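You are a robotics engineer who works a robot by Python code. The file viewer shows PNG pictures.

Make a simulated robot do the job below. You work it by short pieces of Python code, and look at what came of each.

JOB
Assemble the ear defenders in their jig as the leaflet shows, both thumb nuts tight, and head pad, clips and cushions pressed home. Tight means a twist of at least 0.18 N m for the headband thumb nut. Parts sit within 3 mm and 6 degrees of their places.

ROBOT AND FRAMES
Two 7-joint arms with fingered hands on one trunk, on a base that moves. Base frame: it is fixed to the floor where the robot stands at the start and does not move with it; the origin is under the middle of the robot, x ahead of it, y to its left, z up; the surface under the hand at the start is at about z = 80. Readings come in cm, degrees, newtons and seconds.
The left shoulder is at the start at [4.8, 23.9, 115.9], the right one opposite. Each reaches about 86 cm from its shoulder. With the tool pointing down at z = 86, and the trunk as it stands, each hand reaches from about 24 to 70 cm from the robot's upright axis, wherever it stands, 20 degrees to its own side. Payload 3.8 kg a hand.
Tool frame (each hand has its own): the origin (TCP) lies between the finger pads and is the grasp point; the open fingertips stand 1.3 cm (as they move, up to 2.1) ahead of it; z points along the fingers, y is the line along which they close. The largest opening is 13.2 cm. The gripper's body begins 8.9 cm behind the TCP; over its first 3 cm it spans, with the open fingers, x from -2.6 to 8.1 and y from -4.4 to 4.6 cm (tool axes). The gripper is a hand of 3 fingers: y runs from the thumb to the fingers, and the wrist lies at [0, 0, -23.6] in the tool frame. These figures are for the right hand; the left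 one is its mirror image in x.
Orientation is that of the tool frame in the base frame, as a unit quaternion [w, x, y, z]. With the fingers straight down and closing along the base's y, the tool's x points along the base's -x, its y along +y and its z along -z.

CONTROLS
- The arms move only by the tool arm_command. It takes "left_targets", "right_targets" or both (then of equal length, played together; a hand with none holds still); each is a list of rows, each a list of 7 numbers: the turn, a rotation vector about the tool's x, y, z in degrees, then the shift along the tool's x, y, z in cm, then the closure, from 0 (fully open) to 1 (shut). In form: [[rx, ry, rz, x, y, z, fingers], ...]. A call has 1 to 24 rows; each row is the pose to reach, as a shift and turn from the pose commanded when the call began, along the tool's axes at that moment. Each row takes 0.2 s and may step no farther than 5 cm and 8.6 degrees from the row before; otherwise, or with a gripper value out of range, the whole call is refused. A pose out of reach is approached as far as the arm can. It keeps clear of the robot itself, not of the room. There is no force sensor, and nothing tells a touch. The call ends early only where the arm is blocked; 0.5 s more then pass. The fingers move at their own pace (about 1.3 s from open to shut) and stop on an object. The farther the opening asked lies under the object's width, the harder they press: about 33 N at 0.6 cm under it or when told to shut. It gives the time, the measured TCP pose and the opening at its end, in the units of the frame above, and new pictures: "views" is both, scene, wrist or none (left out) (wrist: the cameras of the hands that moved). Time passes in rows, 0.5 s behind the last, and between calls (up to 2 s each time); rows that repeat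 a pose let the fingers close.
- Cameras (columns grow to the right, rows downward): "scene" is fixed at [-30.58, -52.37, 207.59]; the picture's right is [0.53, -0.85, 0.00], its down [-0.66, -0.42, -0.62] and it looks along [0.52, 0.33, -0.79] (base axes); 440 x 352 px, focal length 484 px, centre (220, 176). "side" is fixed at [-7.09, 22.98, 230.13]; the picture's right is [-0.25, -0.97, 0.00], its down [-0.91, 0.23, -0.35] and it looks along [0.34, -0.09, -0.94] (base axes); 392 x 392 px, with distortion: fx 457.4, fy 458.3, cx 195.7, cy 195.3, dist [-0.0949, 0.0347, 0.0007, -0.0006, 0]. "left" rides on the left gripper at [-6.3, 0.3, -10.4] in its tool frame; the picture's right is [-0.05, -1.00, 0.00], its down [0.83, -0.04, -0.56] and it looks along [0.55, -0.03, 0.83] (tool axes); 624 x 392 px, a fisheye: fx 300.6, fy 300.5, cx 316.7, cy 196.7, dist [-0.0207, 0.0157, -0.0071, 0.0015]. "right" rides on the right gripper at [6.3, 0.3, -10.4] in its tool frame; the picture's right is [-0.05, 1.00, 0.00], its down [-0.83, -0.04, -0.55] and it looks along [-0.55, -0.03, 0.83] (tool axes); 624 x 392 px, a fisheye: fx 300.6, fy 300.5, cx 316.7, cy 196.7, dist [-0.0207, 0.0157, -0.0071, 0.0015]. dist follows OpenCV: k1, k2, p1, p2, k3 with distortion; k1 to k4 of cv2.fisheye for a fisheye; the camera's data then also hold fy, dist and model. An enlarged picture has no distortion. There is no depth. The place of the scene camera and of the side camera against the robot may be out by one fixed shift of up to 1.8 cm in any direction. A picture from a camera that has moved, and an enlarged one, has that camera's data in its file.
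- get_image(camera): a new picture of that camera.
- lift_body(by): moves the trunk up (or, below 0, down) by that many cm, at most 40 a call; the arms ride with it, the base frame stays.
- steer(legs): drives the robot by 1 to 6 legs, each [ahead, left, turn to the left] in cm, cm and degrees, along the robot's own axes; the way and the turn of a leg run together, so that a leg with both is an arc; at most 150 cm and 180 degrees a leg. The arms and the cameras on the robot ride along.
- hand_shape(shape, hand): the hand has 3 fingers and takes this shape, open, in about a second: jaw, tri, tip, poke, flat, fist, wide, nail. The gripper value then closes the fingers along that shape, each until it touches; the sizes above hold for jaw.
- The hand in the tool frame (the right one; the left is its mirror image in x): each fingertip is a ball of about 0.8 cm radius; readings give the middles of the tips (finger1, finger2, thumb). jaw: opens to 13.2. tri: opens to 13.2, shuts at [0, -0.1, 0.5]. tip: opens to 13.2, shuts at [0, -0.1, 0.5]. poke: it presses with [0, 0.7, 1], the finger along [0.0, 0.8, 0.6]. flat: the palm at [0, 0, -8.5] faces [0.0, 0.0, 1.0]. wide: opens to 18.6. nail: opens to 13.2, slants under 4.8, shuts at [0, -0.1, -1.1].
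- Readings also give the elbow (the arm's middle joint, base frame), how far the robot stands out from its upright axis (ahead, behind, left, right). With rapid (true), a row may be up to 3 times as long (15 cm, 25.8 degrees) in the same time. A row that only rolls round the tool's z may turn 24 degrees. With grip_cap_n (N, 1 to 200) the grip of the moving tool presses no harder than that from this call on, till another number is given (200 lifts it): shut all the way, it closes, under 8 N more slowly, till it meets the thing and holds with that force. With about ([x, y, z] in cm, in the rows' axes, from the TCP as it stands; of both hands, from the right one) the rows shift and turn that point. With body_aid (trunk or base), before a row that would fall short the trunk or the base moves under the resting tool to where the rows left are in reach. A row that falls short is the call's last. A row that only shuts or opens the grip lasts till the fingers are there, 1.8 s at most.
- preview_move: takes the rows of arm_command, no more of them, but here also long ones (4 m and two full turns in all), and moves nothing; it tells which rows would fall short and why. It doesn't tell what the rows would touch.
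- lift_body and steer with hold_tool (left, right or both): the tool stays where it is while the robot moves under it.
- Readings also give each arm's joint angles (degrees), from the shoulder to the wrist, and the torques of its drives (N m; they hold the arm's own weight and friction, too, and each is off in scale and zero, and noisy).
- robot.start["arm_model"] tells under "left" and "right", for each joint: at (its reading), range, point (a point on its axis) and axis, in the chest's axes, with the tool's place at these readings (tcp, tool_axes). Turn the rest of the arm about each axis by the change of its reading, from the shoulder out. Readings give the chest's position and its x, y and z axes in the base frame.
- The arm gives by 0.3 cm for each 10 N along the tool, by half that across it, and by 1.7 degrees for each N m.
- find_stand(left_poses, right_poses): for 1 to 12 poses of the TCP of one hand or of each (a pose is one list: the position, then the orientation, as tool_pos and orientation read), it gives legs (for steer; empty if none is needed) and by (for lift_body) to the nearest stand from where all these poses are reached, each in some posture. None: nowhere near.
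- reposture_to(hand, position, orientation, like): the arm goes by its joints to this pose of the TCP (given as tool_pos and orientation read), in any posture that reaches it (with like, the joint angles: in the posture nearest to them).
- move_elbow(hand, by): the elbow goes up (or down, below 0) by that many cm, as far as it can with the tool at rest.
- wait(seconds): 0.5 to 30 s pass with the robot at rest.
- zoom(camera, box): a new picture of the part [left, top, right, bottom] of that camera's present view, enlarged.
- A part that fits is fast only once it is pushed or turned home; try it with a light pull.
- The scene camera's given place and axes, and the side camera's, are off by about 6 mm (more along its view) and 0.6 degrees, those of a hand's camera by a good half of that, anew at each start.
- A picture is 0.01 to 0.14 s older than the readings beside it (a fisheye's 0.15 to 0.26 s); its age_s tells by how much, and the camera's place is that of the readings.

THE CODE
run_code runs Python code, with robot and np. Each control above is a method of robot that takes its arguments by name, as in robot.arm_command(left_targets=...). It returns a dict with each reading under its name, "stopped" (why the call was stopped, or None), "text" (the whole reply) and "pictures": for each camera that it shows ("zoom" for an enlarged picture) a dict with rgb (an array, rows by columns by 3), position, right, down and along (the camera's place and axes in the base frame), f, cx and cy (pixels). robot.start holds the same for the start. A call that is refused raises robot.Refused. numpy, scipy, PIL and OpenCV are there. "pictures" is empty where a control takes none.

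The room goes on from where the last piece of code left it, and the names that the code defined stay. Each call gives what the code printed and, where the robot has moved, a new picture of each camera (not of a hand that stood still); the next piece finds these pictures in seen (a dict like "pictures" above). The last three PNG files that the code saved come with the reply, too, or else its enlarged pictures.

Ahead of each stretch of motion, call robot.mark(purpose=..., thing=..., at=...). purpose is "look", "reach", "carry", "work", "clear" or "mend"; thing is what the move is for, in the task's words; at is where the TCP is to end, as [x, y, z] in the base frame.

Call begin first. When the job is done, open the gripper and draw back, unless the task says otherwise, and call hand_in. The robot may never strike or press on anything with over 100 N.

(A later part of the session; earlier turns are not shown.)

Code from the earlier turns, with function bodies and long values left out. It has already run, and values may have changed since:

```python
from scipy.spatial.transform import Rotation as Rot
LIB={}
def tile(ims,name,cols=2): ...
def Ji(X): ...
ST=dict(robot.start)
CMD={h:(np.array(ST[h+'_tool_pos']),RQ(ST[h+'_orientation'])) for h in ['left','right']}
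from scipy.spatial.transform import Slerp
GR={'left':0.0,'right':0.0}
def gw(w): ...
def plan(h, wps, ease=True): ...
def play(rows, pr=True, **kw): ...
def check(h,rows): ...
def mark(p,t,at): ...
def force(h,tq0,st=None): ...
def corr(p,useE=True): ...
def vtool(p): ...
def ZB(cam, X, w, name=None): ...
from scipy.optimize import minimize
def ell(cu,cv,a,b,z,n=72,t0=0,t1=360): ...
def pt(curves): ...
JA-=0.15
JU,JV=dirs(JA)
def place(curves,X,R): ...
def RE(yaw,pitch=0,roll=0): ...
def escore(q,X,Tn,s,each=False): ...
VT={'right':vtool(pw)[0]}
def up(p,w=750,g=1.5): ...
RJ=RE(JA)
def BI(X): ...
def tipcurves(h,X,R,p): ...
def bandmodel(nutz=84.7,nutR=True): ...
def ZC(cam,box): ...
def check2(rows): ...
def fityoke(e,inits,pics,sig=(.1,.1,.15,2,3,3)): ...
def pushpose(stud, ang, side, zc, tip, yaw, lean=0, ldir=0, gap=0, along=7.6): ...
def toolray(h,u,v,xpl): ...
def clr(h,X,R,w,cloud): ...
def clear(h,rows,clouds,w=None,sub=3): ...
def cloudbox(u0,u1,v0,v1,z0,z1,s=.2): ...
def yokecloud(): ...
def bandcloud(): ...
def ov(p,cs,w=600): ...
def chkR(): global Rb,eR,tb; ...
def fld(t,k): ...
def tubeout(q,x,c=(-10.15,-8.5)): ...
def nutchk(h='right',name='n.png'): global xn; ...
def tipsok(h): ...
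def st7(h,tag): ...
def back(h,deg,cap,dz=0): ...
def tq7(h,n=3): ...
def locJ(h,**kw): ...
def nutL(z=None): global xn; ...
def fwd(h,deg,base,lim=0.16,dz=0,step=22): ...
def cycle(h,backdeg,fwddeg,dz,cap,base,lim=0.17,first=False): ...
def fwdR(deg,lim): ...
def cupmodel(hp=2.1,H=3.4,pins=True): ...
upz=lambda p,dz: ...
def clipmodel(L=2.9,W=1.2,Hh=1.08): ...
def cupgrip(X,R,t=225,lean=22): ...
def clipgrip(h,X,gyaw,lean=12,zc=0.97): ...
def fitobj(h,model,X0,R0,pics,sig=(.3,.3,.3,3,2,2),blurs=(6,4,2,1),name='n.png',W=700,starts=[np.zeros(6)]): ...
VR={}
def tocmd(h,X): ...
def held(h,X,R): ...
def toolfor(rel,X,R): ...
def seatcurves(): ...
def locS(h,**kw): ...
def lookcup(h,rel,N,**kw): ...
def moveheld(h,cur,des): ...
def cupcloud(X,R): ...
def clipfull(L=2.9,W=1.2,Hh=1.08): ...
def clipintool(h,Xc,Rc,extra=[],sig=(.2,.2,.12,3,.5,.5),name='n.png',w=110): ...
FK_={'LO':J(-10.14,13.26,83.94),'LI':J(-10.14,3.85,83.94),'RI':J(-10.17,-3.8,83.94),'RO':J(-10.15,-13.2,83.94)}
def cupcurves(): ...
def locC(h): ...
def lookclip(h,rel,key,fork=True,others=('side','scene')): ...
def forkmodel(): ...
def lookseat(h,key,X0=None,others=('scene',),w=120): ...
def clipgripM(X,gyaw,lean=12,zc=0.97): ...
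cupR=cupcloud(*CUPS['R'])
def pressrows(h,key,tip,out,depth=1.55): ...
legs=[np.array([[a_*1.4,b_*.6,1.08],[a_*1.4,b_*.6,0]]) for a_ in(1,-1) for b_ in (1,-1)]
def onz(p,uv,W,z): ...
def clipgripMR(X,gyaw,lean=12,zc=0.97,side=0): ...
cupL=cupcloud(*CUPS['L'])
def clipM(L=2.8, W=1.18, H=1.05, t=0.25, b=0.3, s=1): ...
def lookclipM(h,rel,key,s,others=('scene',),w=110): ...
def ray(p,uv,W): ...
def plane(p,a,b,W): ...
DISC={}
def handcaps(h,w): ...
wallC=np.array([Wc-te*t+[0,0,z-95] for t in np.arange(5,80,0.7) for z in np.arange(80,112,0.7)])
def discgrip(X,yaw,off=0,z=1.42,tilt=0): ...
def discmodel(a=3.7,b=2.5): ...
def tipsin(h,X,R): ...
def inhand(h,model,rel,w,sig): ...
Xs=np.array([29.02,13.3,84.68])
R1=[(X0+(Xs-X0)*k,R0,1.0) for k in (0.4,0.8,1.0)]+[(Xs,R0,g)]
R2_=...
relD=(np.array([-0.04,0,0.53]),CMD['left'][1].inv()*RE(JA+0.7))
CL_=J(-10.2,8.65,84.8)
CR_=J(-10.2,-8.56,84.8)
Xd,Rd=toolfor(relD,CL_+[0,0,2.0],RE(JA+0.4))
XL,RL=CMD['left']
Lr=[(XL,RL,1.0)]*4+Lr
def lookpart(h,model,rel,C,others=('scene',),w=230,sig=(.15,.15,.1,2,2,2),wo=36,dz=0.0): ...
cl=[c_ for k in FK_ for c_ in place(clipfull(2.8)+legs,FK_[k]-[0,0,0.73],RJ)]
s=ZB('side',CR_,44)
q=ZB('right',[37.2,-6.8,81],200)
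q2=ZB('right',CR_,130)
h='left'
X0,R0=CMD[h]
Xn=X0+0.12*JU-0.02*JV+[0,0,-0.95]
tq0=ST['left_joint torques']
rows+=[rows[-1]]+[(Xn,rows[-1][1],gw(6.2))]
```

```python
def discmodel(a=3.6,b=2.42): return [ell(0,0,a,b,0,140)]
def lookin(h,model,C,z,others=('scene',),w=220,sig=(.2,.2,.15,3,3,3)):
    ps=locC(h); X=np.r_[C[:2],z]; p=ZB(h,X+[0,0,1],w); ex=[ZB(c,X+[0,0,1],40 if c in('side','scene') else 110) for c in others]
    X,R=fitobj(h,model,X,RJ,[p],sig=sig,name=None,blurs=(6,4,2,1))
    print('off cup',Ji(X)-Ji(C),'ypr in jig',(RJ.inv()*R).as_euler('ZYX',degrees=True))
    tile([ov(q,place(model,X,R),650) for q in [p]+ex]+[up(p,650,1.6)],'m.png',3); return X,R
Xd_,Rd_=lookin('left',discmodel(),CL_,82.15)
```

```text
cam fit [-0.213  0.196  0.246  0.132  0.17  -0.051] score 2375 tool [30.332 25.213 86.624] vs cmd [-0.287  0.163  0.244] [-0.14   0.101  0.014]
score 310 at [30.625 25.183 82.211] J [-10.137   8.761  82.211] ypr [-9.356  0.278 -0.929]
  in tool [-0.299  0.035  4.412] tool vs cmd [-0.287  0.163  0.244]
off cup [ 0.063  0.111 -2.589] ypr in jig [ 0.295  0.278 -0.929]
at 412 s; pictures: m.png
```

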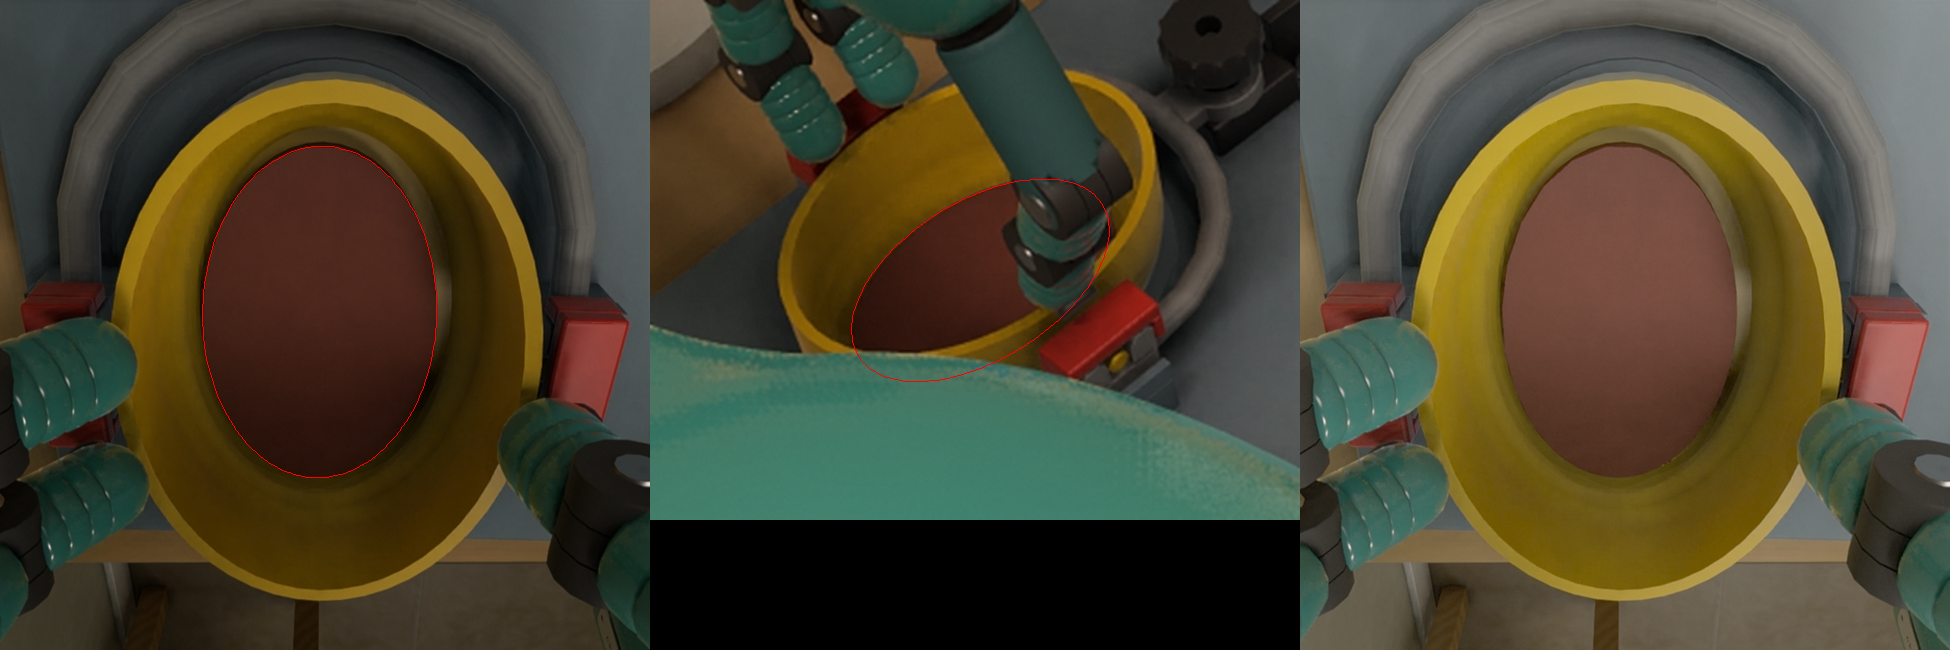

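```python
h='left'; X0,R0=CMD[h]; X1=np.array([58.3,48.72,81.25])
Xh,Rh=discgrip(X1,-14.6,off=1.8,z=4.2); g=gw(7.7)
rows=plan(h,[(X0+[0.5,0.5,3],None,None,1.6,1.5),(Xh+[-5,-2.5,4.5],Rh,g,4.2,4),(Xh,None,None,2,0)])
clear(h,rows,{'wall':wallC+[-0.3,-0.1,0],'cupL':cupL}); mark('reach','second disc',X1)
if check(h,rows): r=play({h:rows},grip_cap_n=8)
```

```text
{'wall': (np.float64(1.18), 'cap', 3, 'row', 13.0), 'cupL': (np.float64(0.43), 'cap', 10, 'row', 0.3)}
13 rows; every row is in reach
t=415.4 left at [57.64 46.9  84.09] d=[-0.206 -0.078 -0.16 ] dR=[ 0.326 -0.157  0.123] w=7.64 elbow=[28.28, 41.96, 113.1] v=24.9
   q=[78.2, 66.4, -68.1, 46.2, -86.5, 79.8, -108.2] tq=[13.56, 9.21, 4.64, -0.18, -0.01, -0.11, -0.08]
   tips=[[-1.12, 4.56, 0.52], [1.12, 4.57, 0.44], [0.03, -4.7, 0.44]]
at 415 s; pictures: scene, left, side
```

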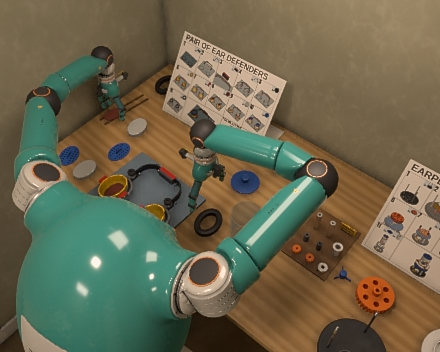

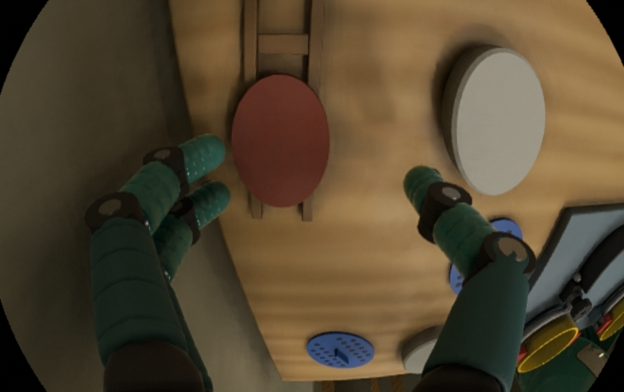

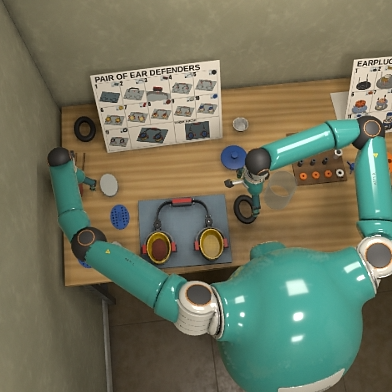

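```python
p=ZB('left',X1,220); X1,R1=fitobj('left',discmodel(),X1,RE(-14.6),[p],sig=(.3,.3,.2,2,.3,.3),name=None,blurs=(8,6,4,2,1)); tipsin('left',X1,R1)
offv=np.r_[X1[:2]-DISC['1'][:2],0]; print(offv, clr('left',VT['left'],VR['left'],7.7,wallC+offv))
s=ZB('side',VT['left']+[0,3,4],50); c=ZB('scene',VT['left']+[0,2,3],50)
tile([ov(p,place(discmodel(),X1,R1)+tipcurves('left',VT['left'],VR['left'],p),650),up(s,650),up(c,650)],'n.png',3)
```

```text
score 330 at [58.401 48.452 81.347] J [13.345 36.358 81.347] ypr [-14.677   0.076   0.035]
  in tool [-0.329  1.727  2.909] tool vs cmd [-0.193 -0.118  0.006]
  tips [array([0.78, 2.84, 2.39]), array([-1.46,  2.84,  2.47]), array([-0.34, -6.43,  2.47])]
[-0.115 -0.326  0.   ] (np.float64(1.1333047772133873), 3)
at 415 s; pictures: n.png
```

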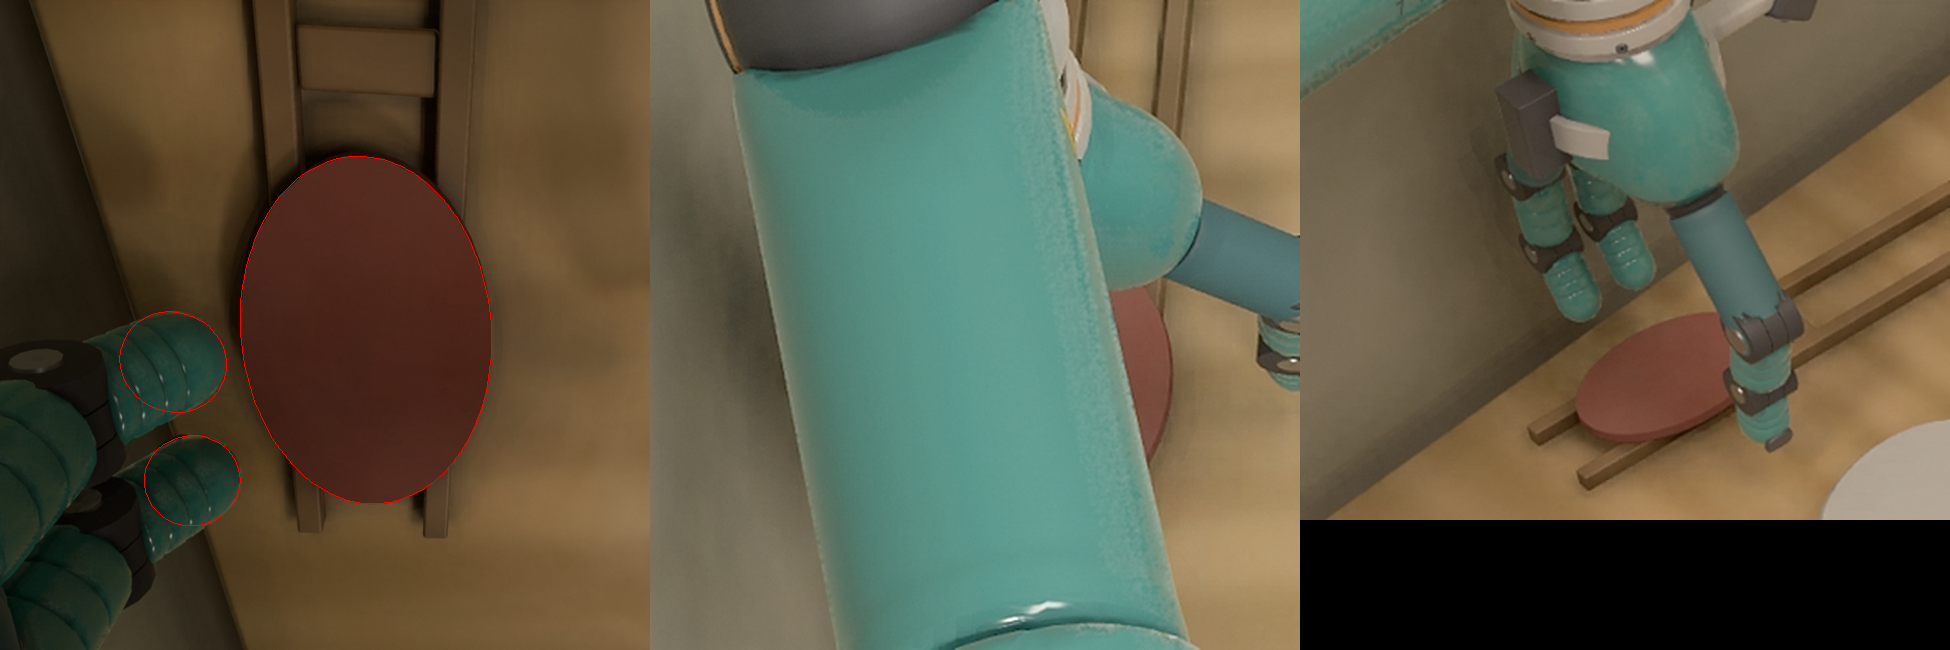

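```python
h='left'; X0,R0=CMD[h]; d=R1.apply([0.34,0.62,0]); tq0=ST['left_joint torques']
rows=plan(h,[(X0+d+[0,0,-1.0],None,None,0.6,0.3),(X0+d+[0,0,-2.62],None,None,0.45,0)],ease=False)
r=play({h:rows}); print(force(h,tq0))
```

```text
t=416.9 left at [58.41 47.39 81.65] d=[ 0.078 -0.102  0.02 ] dR=[ 0.341 -0.044  0.123] w=7.64 elbow=[30.11, 40.16, 111.16] v=23.4
   q=[77.6, 61.6, -68.3, 37.8, -86.6, 78.0, -112.6] tq=[13.9, 9.43, 3.93, -0.46, -0.01, -0.1, -0.09]
   tips=[[-1.12, 4.56, 0.52], [1.12, 4.57, 0.44], [0.03, -4.7, 0.44]]
[ 0.071 -0.223 -0.31   0.029 -0.003  0.007]
at 417 s; pictures: scene, left, side
```

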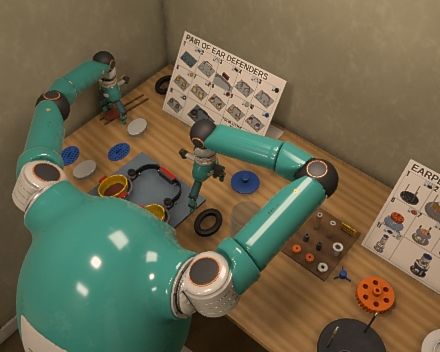

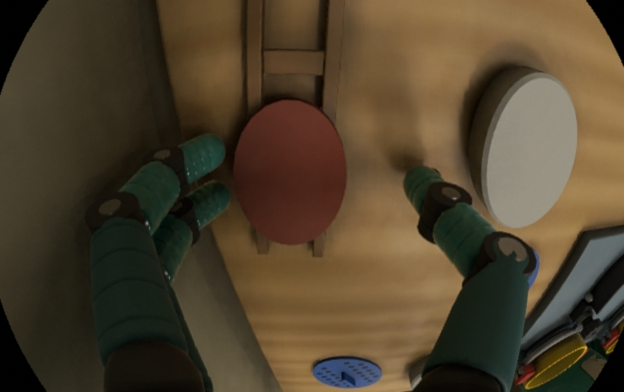

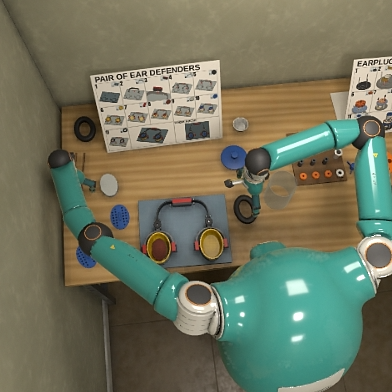

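```python
p=ZB('left',X1,230); X1,R1=fitobj('left',discmodel(),X1,R1,[p],sig=(.3,.3,.2,2,.3,.3),name=None,blurs=(6,4,2,1)); tipsin('left',X1,R1)
c=ZB('scene',VT['left']+[0,2,1],40); tile([ov(p,place(discmodel(),X1,R1)+tipcurves('left',VT['left'],VR['left'],p),800),up(c,900)],'n.png',2)
```

```text
score 322 at [58.558 48.515 81.153] J [13.49  36.446 81.153] ypr [-15.072   0.106  -0.094]
  in tool [0.196 1.074 0.511] tool vs cmd [ 0.148 -0.067  0.031]
  tips [array([1.28, 3.5 , 0.  ]), array([-0.96,  3.49,  0.08]), array([ 0.22, -5.77,  0.05])]
at 417 s; pictures: n.png
```

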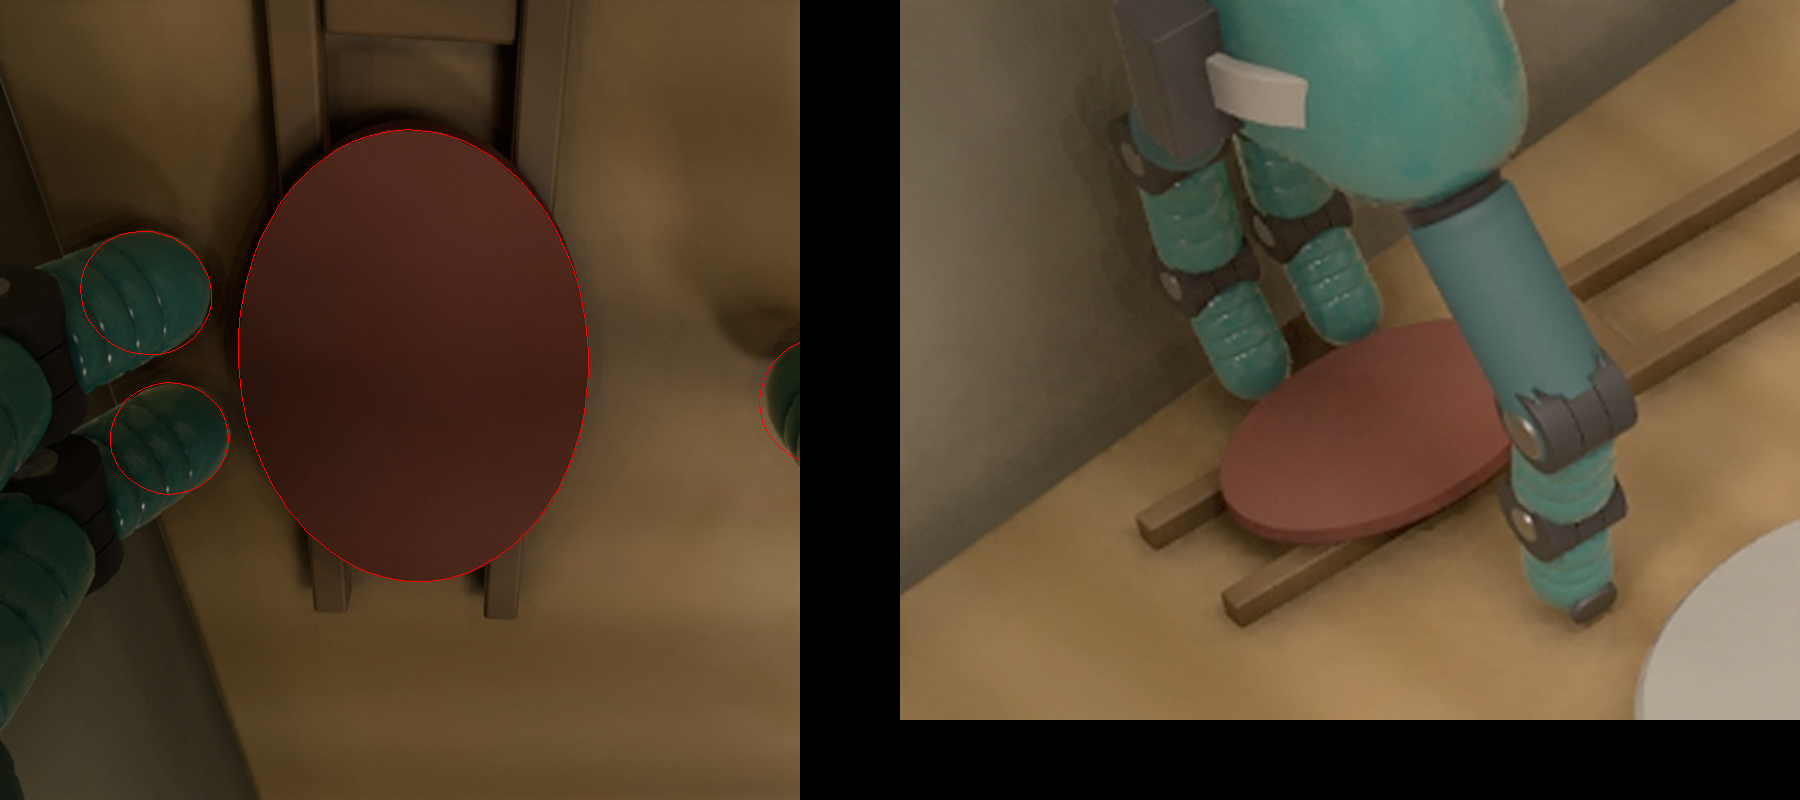

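```python
h='left'; X0,R0=CMD[h]; d=R1.apply([-0.16,0,0])+[0,0,-0.22]; tq0=ST['left_joint torques']
rows=[(X0+d*k,R0,GR[h]) for k in (0.6,1)]+[(X0+d,R0,1.0)]*3
r=play({h:rows},grip_cap_n=8); print(force(h,tq0))
```

```text
t=419.4 left at [58.29 47.6  81.4 ] d=[ 0.112  0.067 -0.01 ] dR=[ 0.326 -0.157  0.123] w=4.34 elbow=[29.78, 40.02, 111.13] v=23.2
   q=[77.4, 61.6, -68.3, 37.8, -86.6, 77.8, -112.7] tq=[13.76, 9.35, 3.87, -0.19, 0.05, -0.01, -0.13]
   tips=[[-1.26, 3.01, 0.46], [1.19, 3.07, 0.55], [0.04, -3.04, 0.34]]
[0.422 0.311 0.032 0.006 0.017 0.041]
at 419 s; pictures: scene, left, side
```

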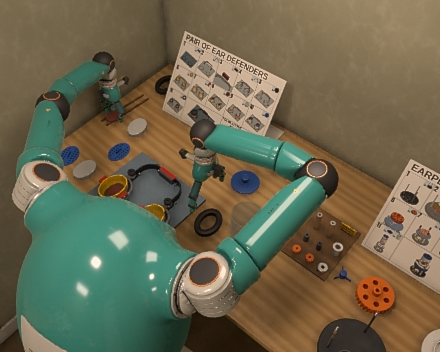

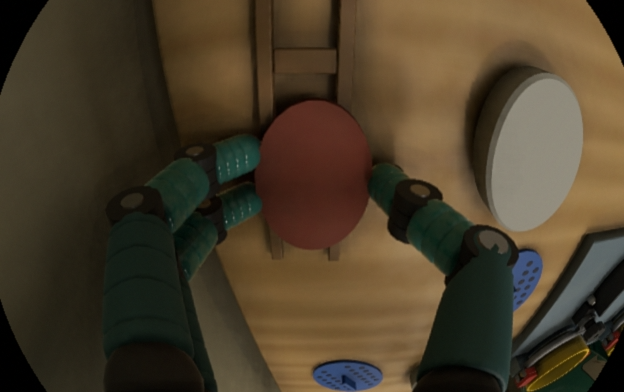

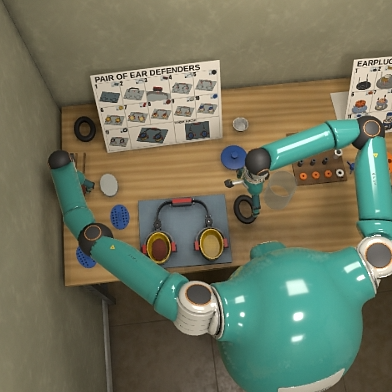

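```python
t=np.array(ST['left_fingertips']); yc=(t[:2,1].mean()+t[2,1])/2+0.07; Xv=CMD['left'][0]+CMD['left'][1].apply([0,yc,0.3])
p=ZB('left',Xv,230); X1,R1=fitobj('left',discmodel(),Xv,R1,[p],sig=(.3,.3,.2,2,1,1),name=None,blurs=(8,6,4,2,1)); tipsin('left',X1,R1); relD=held('left',X1,R1)
c=ZB('scene',VT['left']+[0,2,1],40); tile([ov(p,place(discmodel(),X1,R1)+tipcurves('left',VT['left'],VR['left'],p),800),up(c,900)],'n.png',2)
```

```text
score 299 at [58.241 47.657 81.361] J [13.321 35.548 81.361] ypr [-13.571   0.504   0.044]
  in tool [0.079 0.043 0.129] tool vs cmd [0.129 0.062 0.079]
  tips [array([ 1.38,  2.95, -0.31]), array([-1.06,  3.04, -0.42]), array([-0.  , -3.08, -0.22])]
at 419 s; pictures: n.png
```

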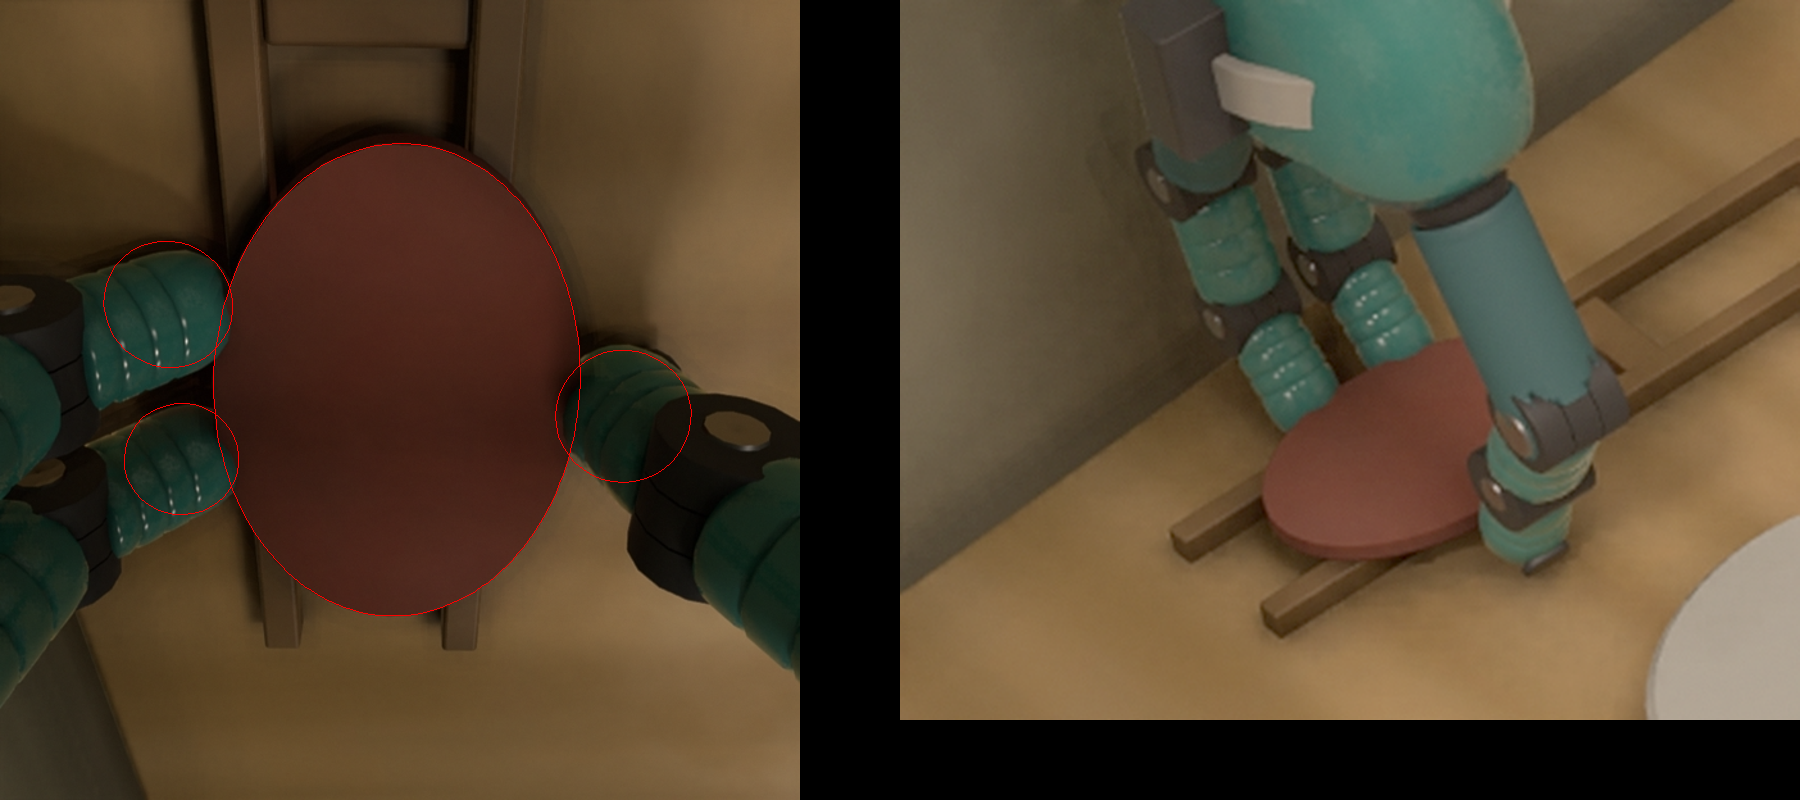

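```python
h='left'; X0,R0=CMD[h]
Xd,Rd=toolfor(relD,CR_+[0,0,2.3],RE(JA-0.3)); Xd=Xd+[0.2,-0.05,0]; sl=Slerp([0,1],Rot.concatenate([R0,Rd]))
rows=plan(h,[(X0+[0,0,2.2],None,1.0,0.8,0.8),(X0+[-4,-6,8.5],sl(0.1),None,3,4),(Xd+[3,4,3],Rd,None,4.2,3),(Xd+[0,0,1.0],None,None,2.2,0.8),(Xd,None,None,0.7,0)])
clear(h,rows,{'wall':wallC+[-0.1,-0.3,0],'cupL':cupL,'cupR':cupR},w=4.4); mark('carry','disc into the right cup',Xd-[0,0,0.9])
if check(h,rows): r=play({h:rows})
```

```text
{'wall': (np.float64(1.19), 'cap', 3, 'row', 0.3), 'cupL': (np.float64(4.04), 'cap', 0, 'row', 13.3), 'cupR': (np.float64(1.04), 'cap', 5, 'row', 20.0)}
20 rows; every row is in reach
t=423.8 left at [28.11  7.86 87.17] d=[ 0.183 -0.15  -0.059] dR=[-0.082 -0.053  0.119] w=4.34 elbow=[32.32, 37.63, 111.74] v=21.3
   q=[83.3, 56.9, -72.2, 143.6, -102.0, 89.4, 3.6] tq=[10.02, 4.01, 5.0, 0.96, -0.06, -0.09, -0.19]
   tips=[[-1.26, 3.01, 0.46], [1.19, 3.07, 0.55], [0.04, -3.04, 0.34]]
at 424 s; pictures: scene, left, side
```

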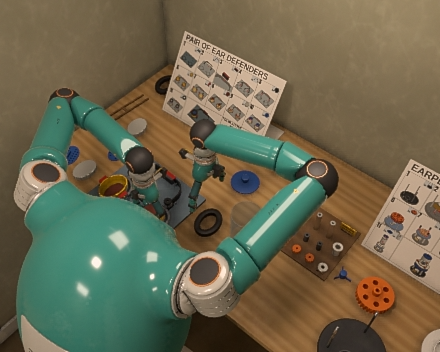

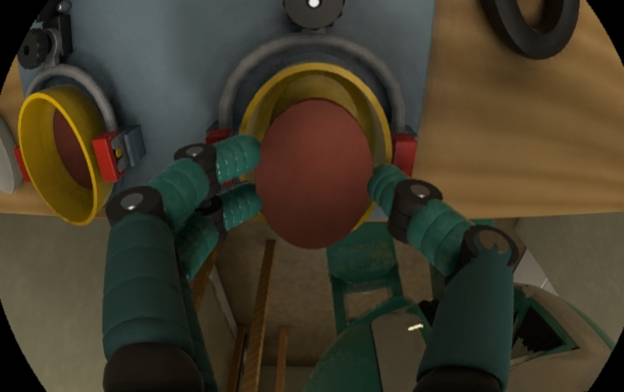

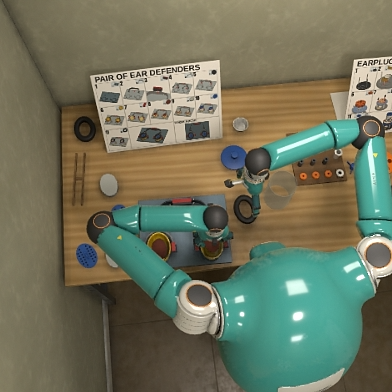

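```python
Xd_,Rd_=lookpart('left',discmodel(),relD,CR_,others=('side',))
```

```text
cam fit [-0.082  0.163  0.198 -0.106 -0.321  0.223] score 2352 tool [27.978  7.999 87.264] vs cmd [ 0.051 -0.01   0.034] [ 0.113  0.032 -0.292]
score 303 at [27.923  8.041 87.141] J [-9.927 -8.591 87.141] ypr [-10.184  -0.63    0.917]
  in tool [0.063 0.029 0.122] tool vs cmd [ 0.051 -0.01   0.034]
off cup [ 0.273 -0.031  2.341] ypr in jig [-0.533 -0.63   0.917]
tips J-cup [array([1.67, 2.92, 2.03]), array([-0.77,  3.04,  1.92]), array([ 0.22, -3.1 ,  2.11])]
at 424 s; pictures: m.png
```

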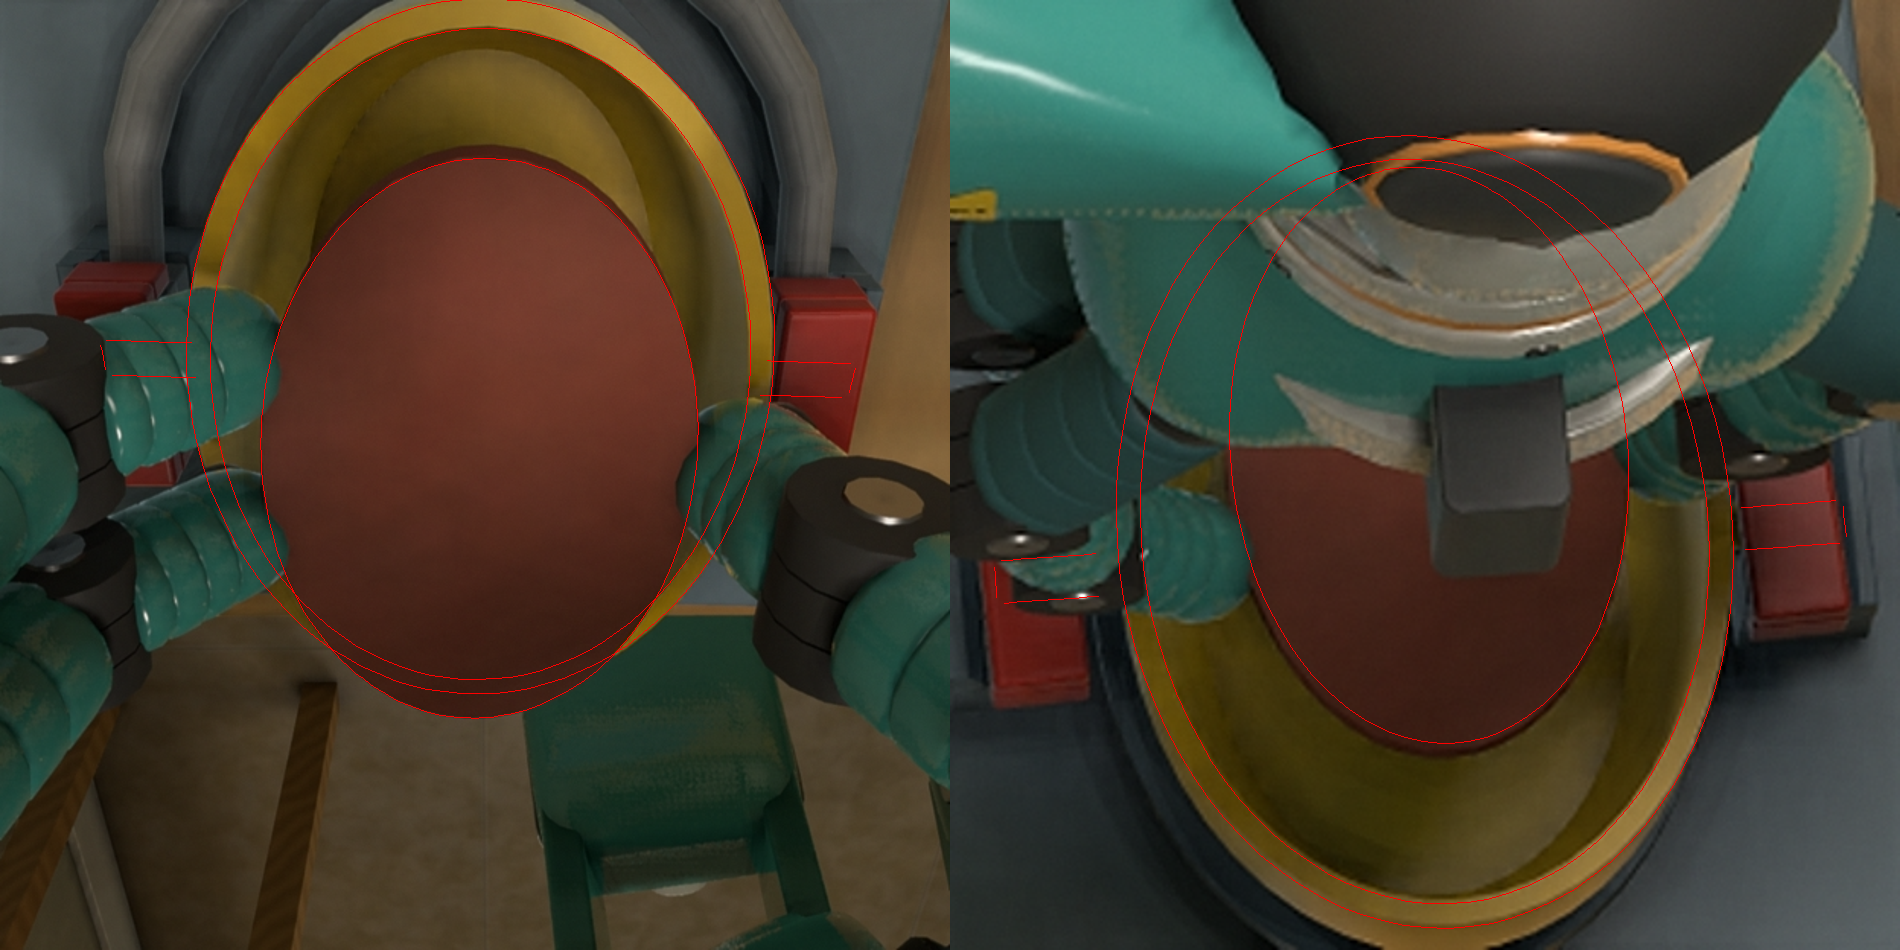

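```python
h='left'; X0,R0=CMD[h]; Xn=X0-0.25*JU+0.02*JV+[0,0,-0.88]; tq0=ST['left_joint torques']
rows=plan(h,[(Xn,RE(0.2)*R0,1.0,0.3,0)],ease=False); rows+=[rows[-1]]+[(Xn,rows[-1][1],gw(6.2))]
r=play({h:rows}); print(force(h,tq0))
```

```text
t=425.9 left at [27.68  8.04 86.46] d=[-0.004 -0.031  0.111] dR=[-0.072  0.061 -0.081] w=6.07 elbow=[32.15, 37.47, 111.24] v=21.1
   q=[82.1, 56.7, -73.2, 144.0, -103.9, 89.2, 3.9] tq=[10.33, 4.03, 5.08, 1.17, -0.01, 0.03, -0.15]
   tips=[[-1.25, 3.73, 0.44], [1.22, 3.93, 0.49], [-0.04, -3.92, 0.42]]
[ 0.296 -0.396 -1.356 -0.03   0.041 -0.037]
at 426 s; pictures: scene, left, side
```

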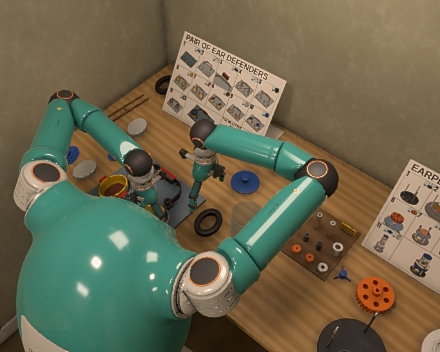

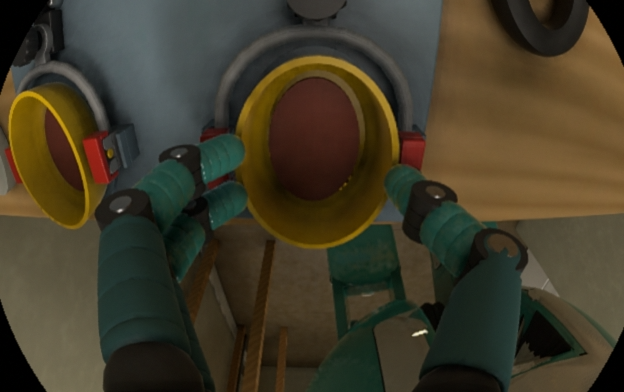

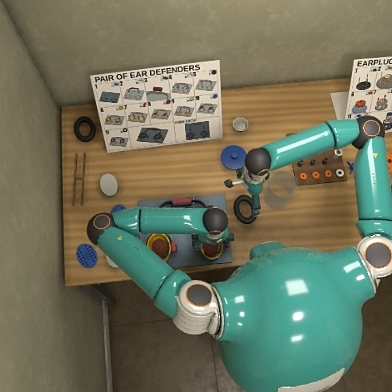

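```python
Xd_,Rd_=lookin('left',discmodel(),CR_,82.15,others=('side',))
ims=[]
for c0 in ((32.8,39.6),(58.3,37.5)):
    ims+=[up(ZB('side',[*c0,81],36),480),up(ZB('scene',[*c0,81],32),600)]
ims+=[up(LIB['side_foamA'],480),up(LIB['left_foamA'],600)]
tile(ims,'n.png',3)
```

```text
cam fit [ 0.015  0.038  0.099 -0.233  0.128  0.032] score 2192 tool [27.592  8.147 86.423] vs cmd [-0.092  0.075  0.074] [-0.169  0.215 -0.088]
score 304 at [27.632  8.193 82.17 ] J [-10.239  -8.49   82.17 ] ypr [-9.902  1.909  0.618]
  in tool [-0.006  0.059  4.253] tool vs cmd [-0.092  0.075  0.074]
off cup [-0.039  0.07  -2.63 ] ypr in jig [-0.251  1.909  0.618]
at 426 s; pictures: m.png, n.png
```

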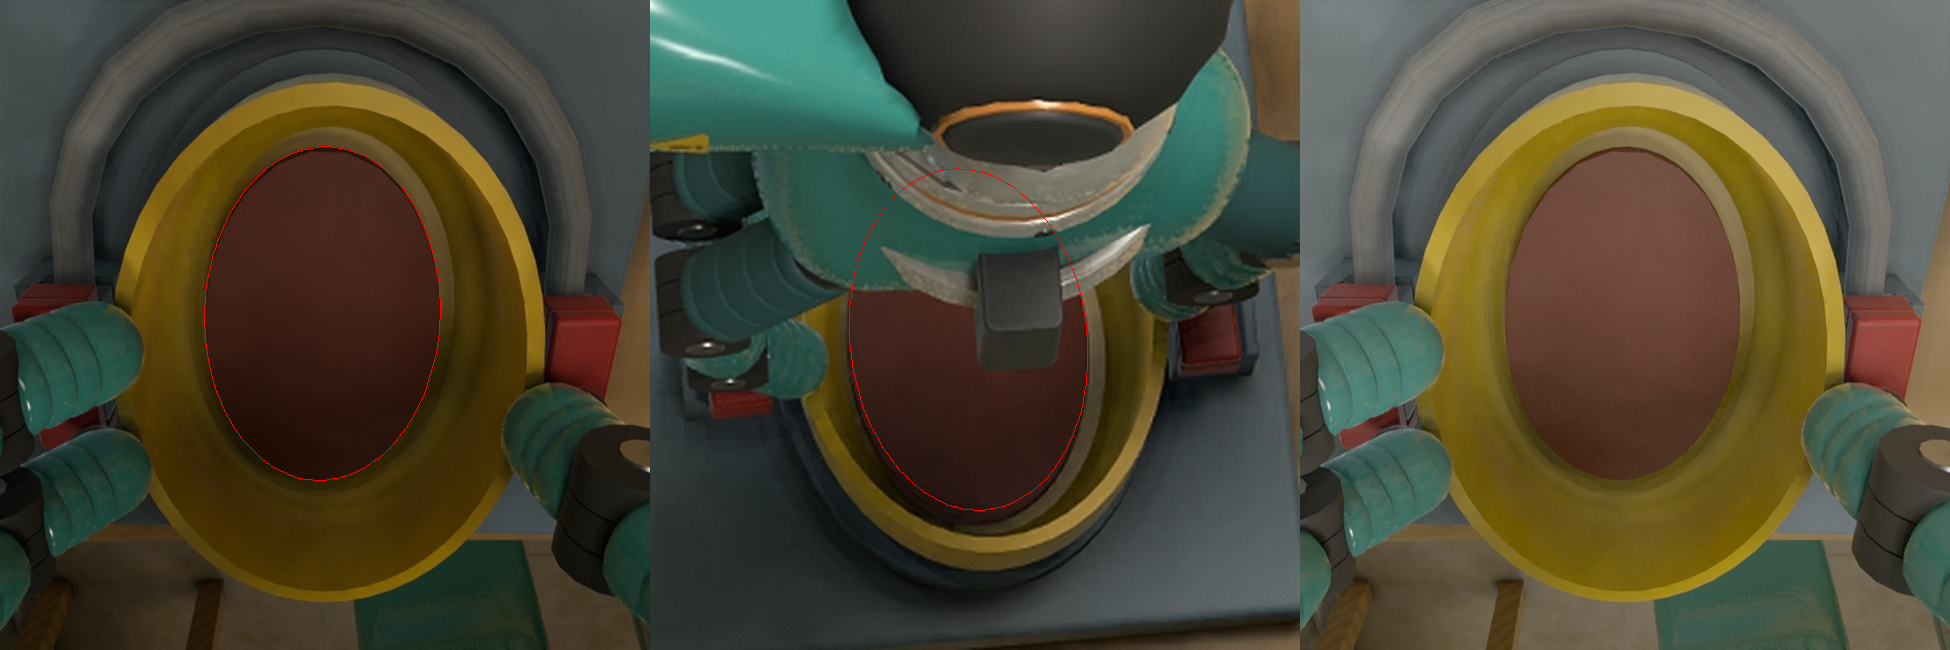

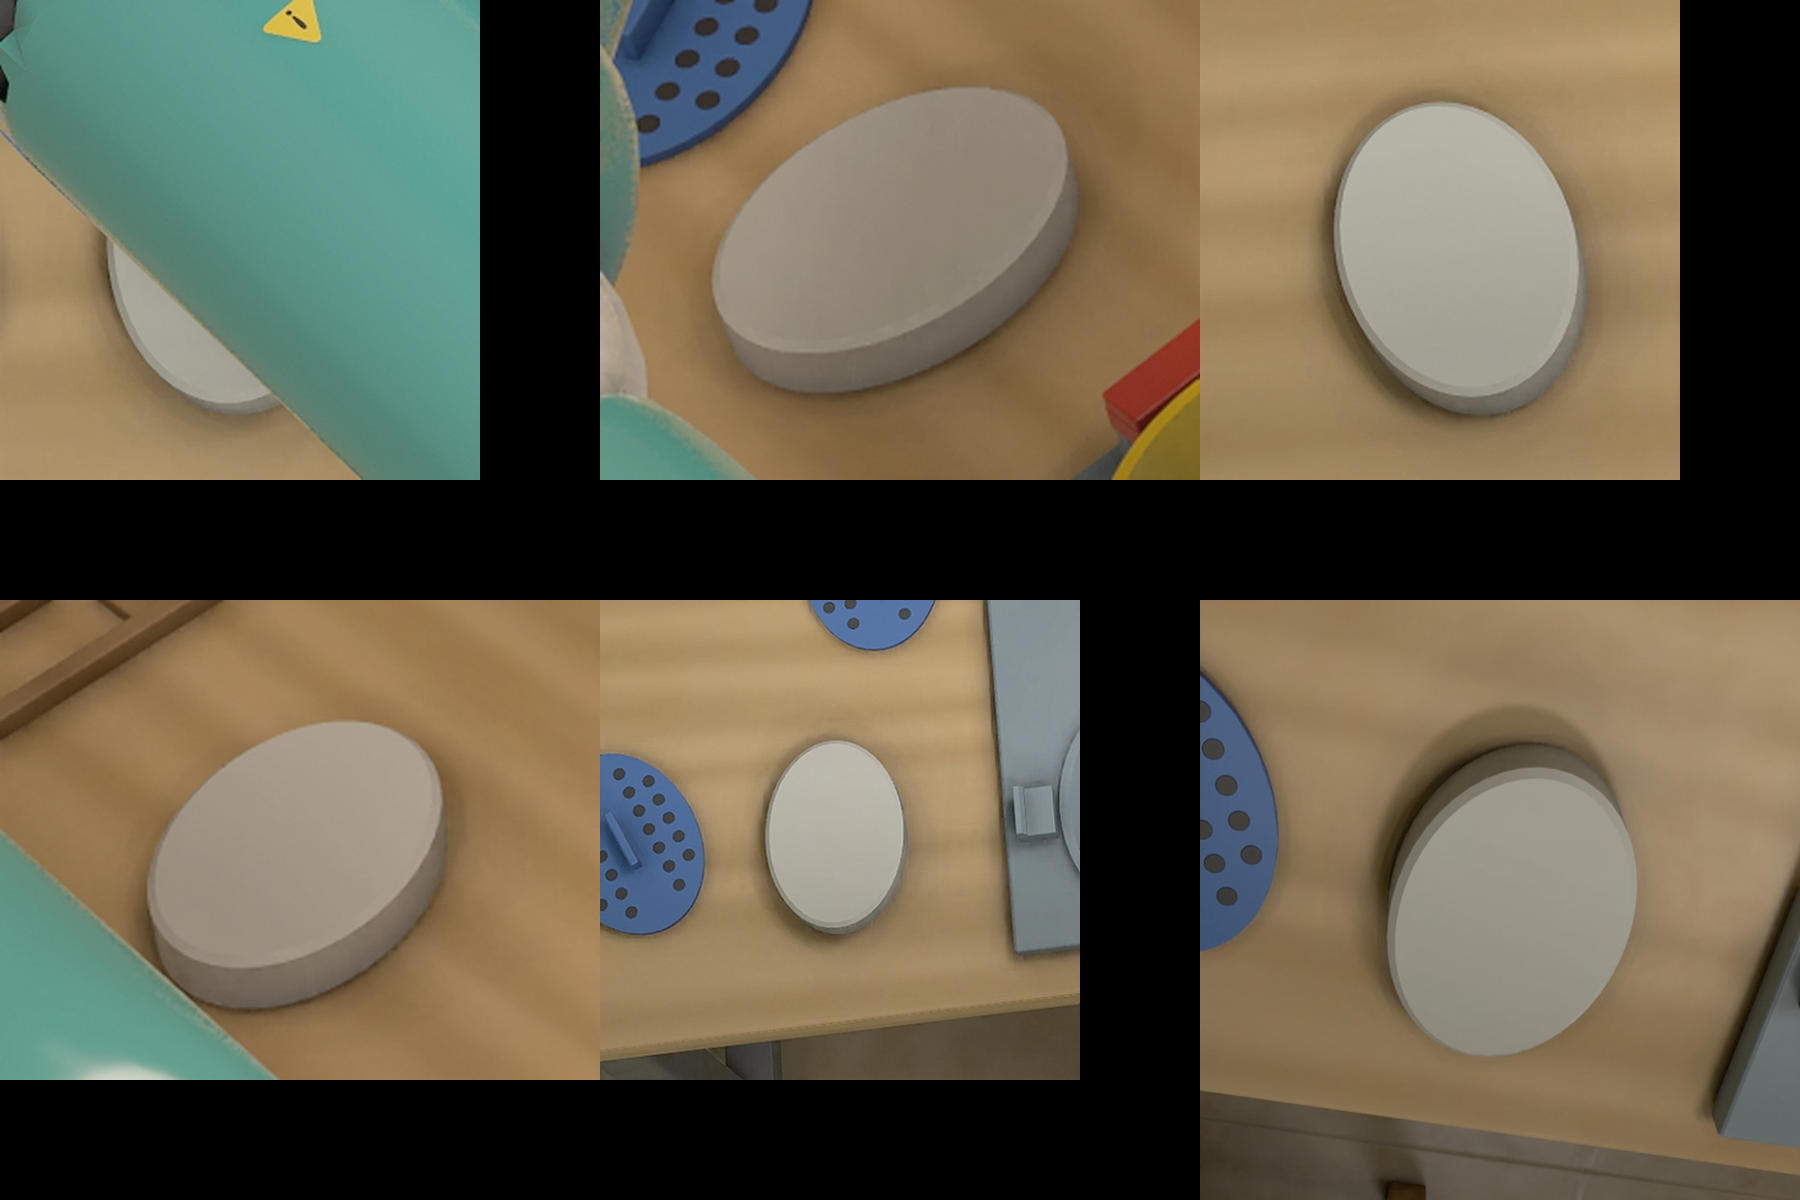

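```python
def nearpart(c,cam,cen,sign=1,th=0.25):
    n=c-cen; n[:,2]=0; n/=np.linalg.norm(n,axis=1)[:,None]; v=cam-c; v[:,2]=0; v/=np.linalg.norm(v,axis=1)[:,None]; m=sign*(n*v).sum(1)>th
    if not m.any(): return []
    k=np.argmin(m); c=np.roll(c,-k,0); m=np.roll(m,-k); idx=np.where(m)[0]; return [c[i] for i in np.split(idx,np.where(np.diff(idx)>1)[0]+1) if len(i)>2]
def foamcurves(X,R,cam,a=4.35,b=3.15,H=1.5,ch=0.2,bottom=True):
    E=lambda a_,b_,z:X+R.apply(ell(0,0,a_,b_,z,141)[:-1])
    out=[E(a,b,H-ch)]+[E(a-ch,b-ch,H)]
    if bottom: out+=nearpart(E(a,b,0),cam,X)
    return out
def fitmulti(fn,x0,pics,sig,blurs=(6,4,2,1)):
    x0=np.array(x0,float); x=x0.copy(); sig=np.array(sig,float); qs=[corr(p) for p in pics]
    for s in blurs:
        def f(y):
            t=0
            for q in qs: X,Tn=pt(fn(x0+y*sig,q['position'])); t-=escore(q,X,Tn,s)
            return t+2*(y**2).sum()
        r=minimize(f,(x-x0)/sig,method='Nelder-Mead',options=dict(initial_simplex=np.vstack([(x-x0)/sig,(x-x0)/sig+np.eye(len(x))*0.35*s/2]),xatol=0.01,fatol=0.02,maxfev=1200)); x=x0+r.x*sig
    return x
FO={}; ims=[]
for k,c0,y0 in (('A',(32.8,39.6),-15),('B',(58.3,37.5),5)):
    ps=[ZB('scene',[*c0,81],32),ZB('side',[*c0,81],36) if k=='B' else LIB['side_foamA']]; ps[1]['cam']='side'
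    fn=lambda x,cam:foamcurves(np.array([x[0],x[1],80.05]),RE(x[2]),cam,x[3],x[4],x[5])
    x=fitmulti(fn,[*c0,y0,4.35,3.15,1.5],ps,(.3,.3,5,.1,.1,.15)); FO[k]=x; print(k,x)
    ims+=[ov(p,fn(x,corr(p)['position']),490) for p in ps]
tile(ims,'n.png',4)
```

```text
A [32.75  39.604 -9.262  4.473  3.265  1.738]
B [57.71  36.964  6.578  4.335  3.245  1.752]
at 426 s; pictures: n.png
```

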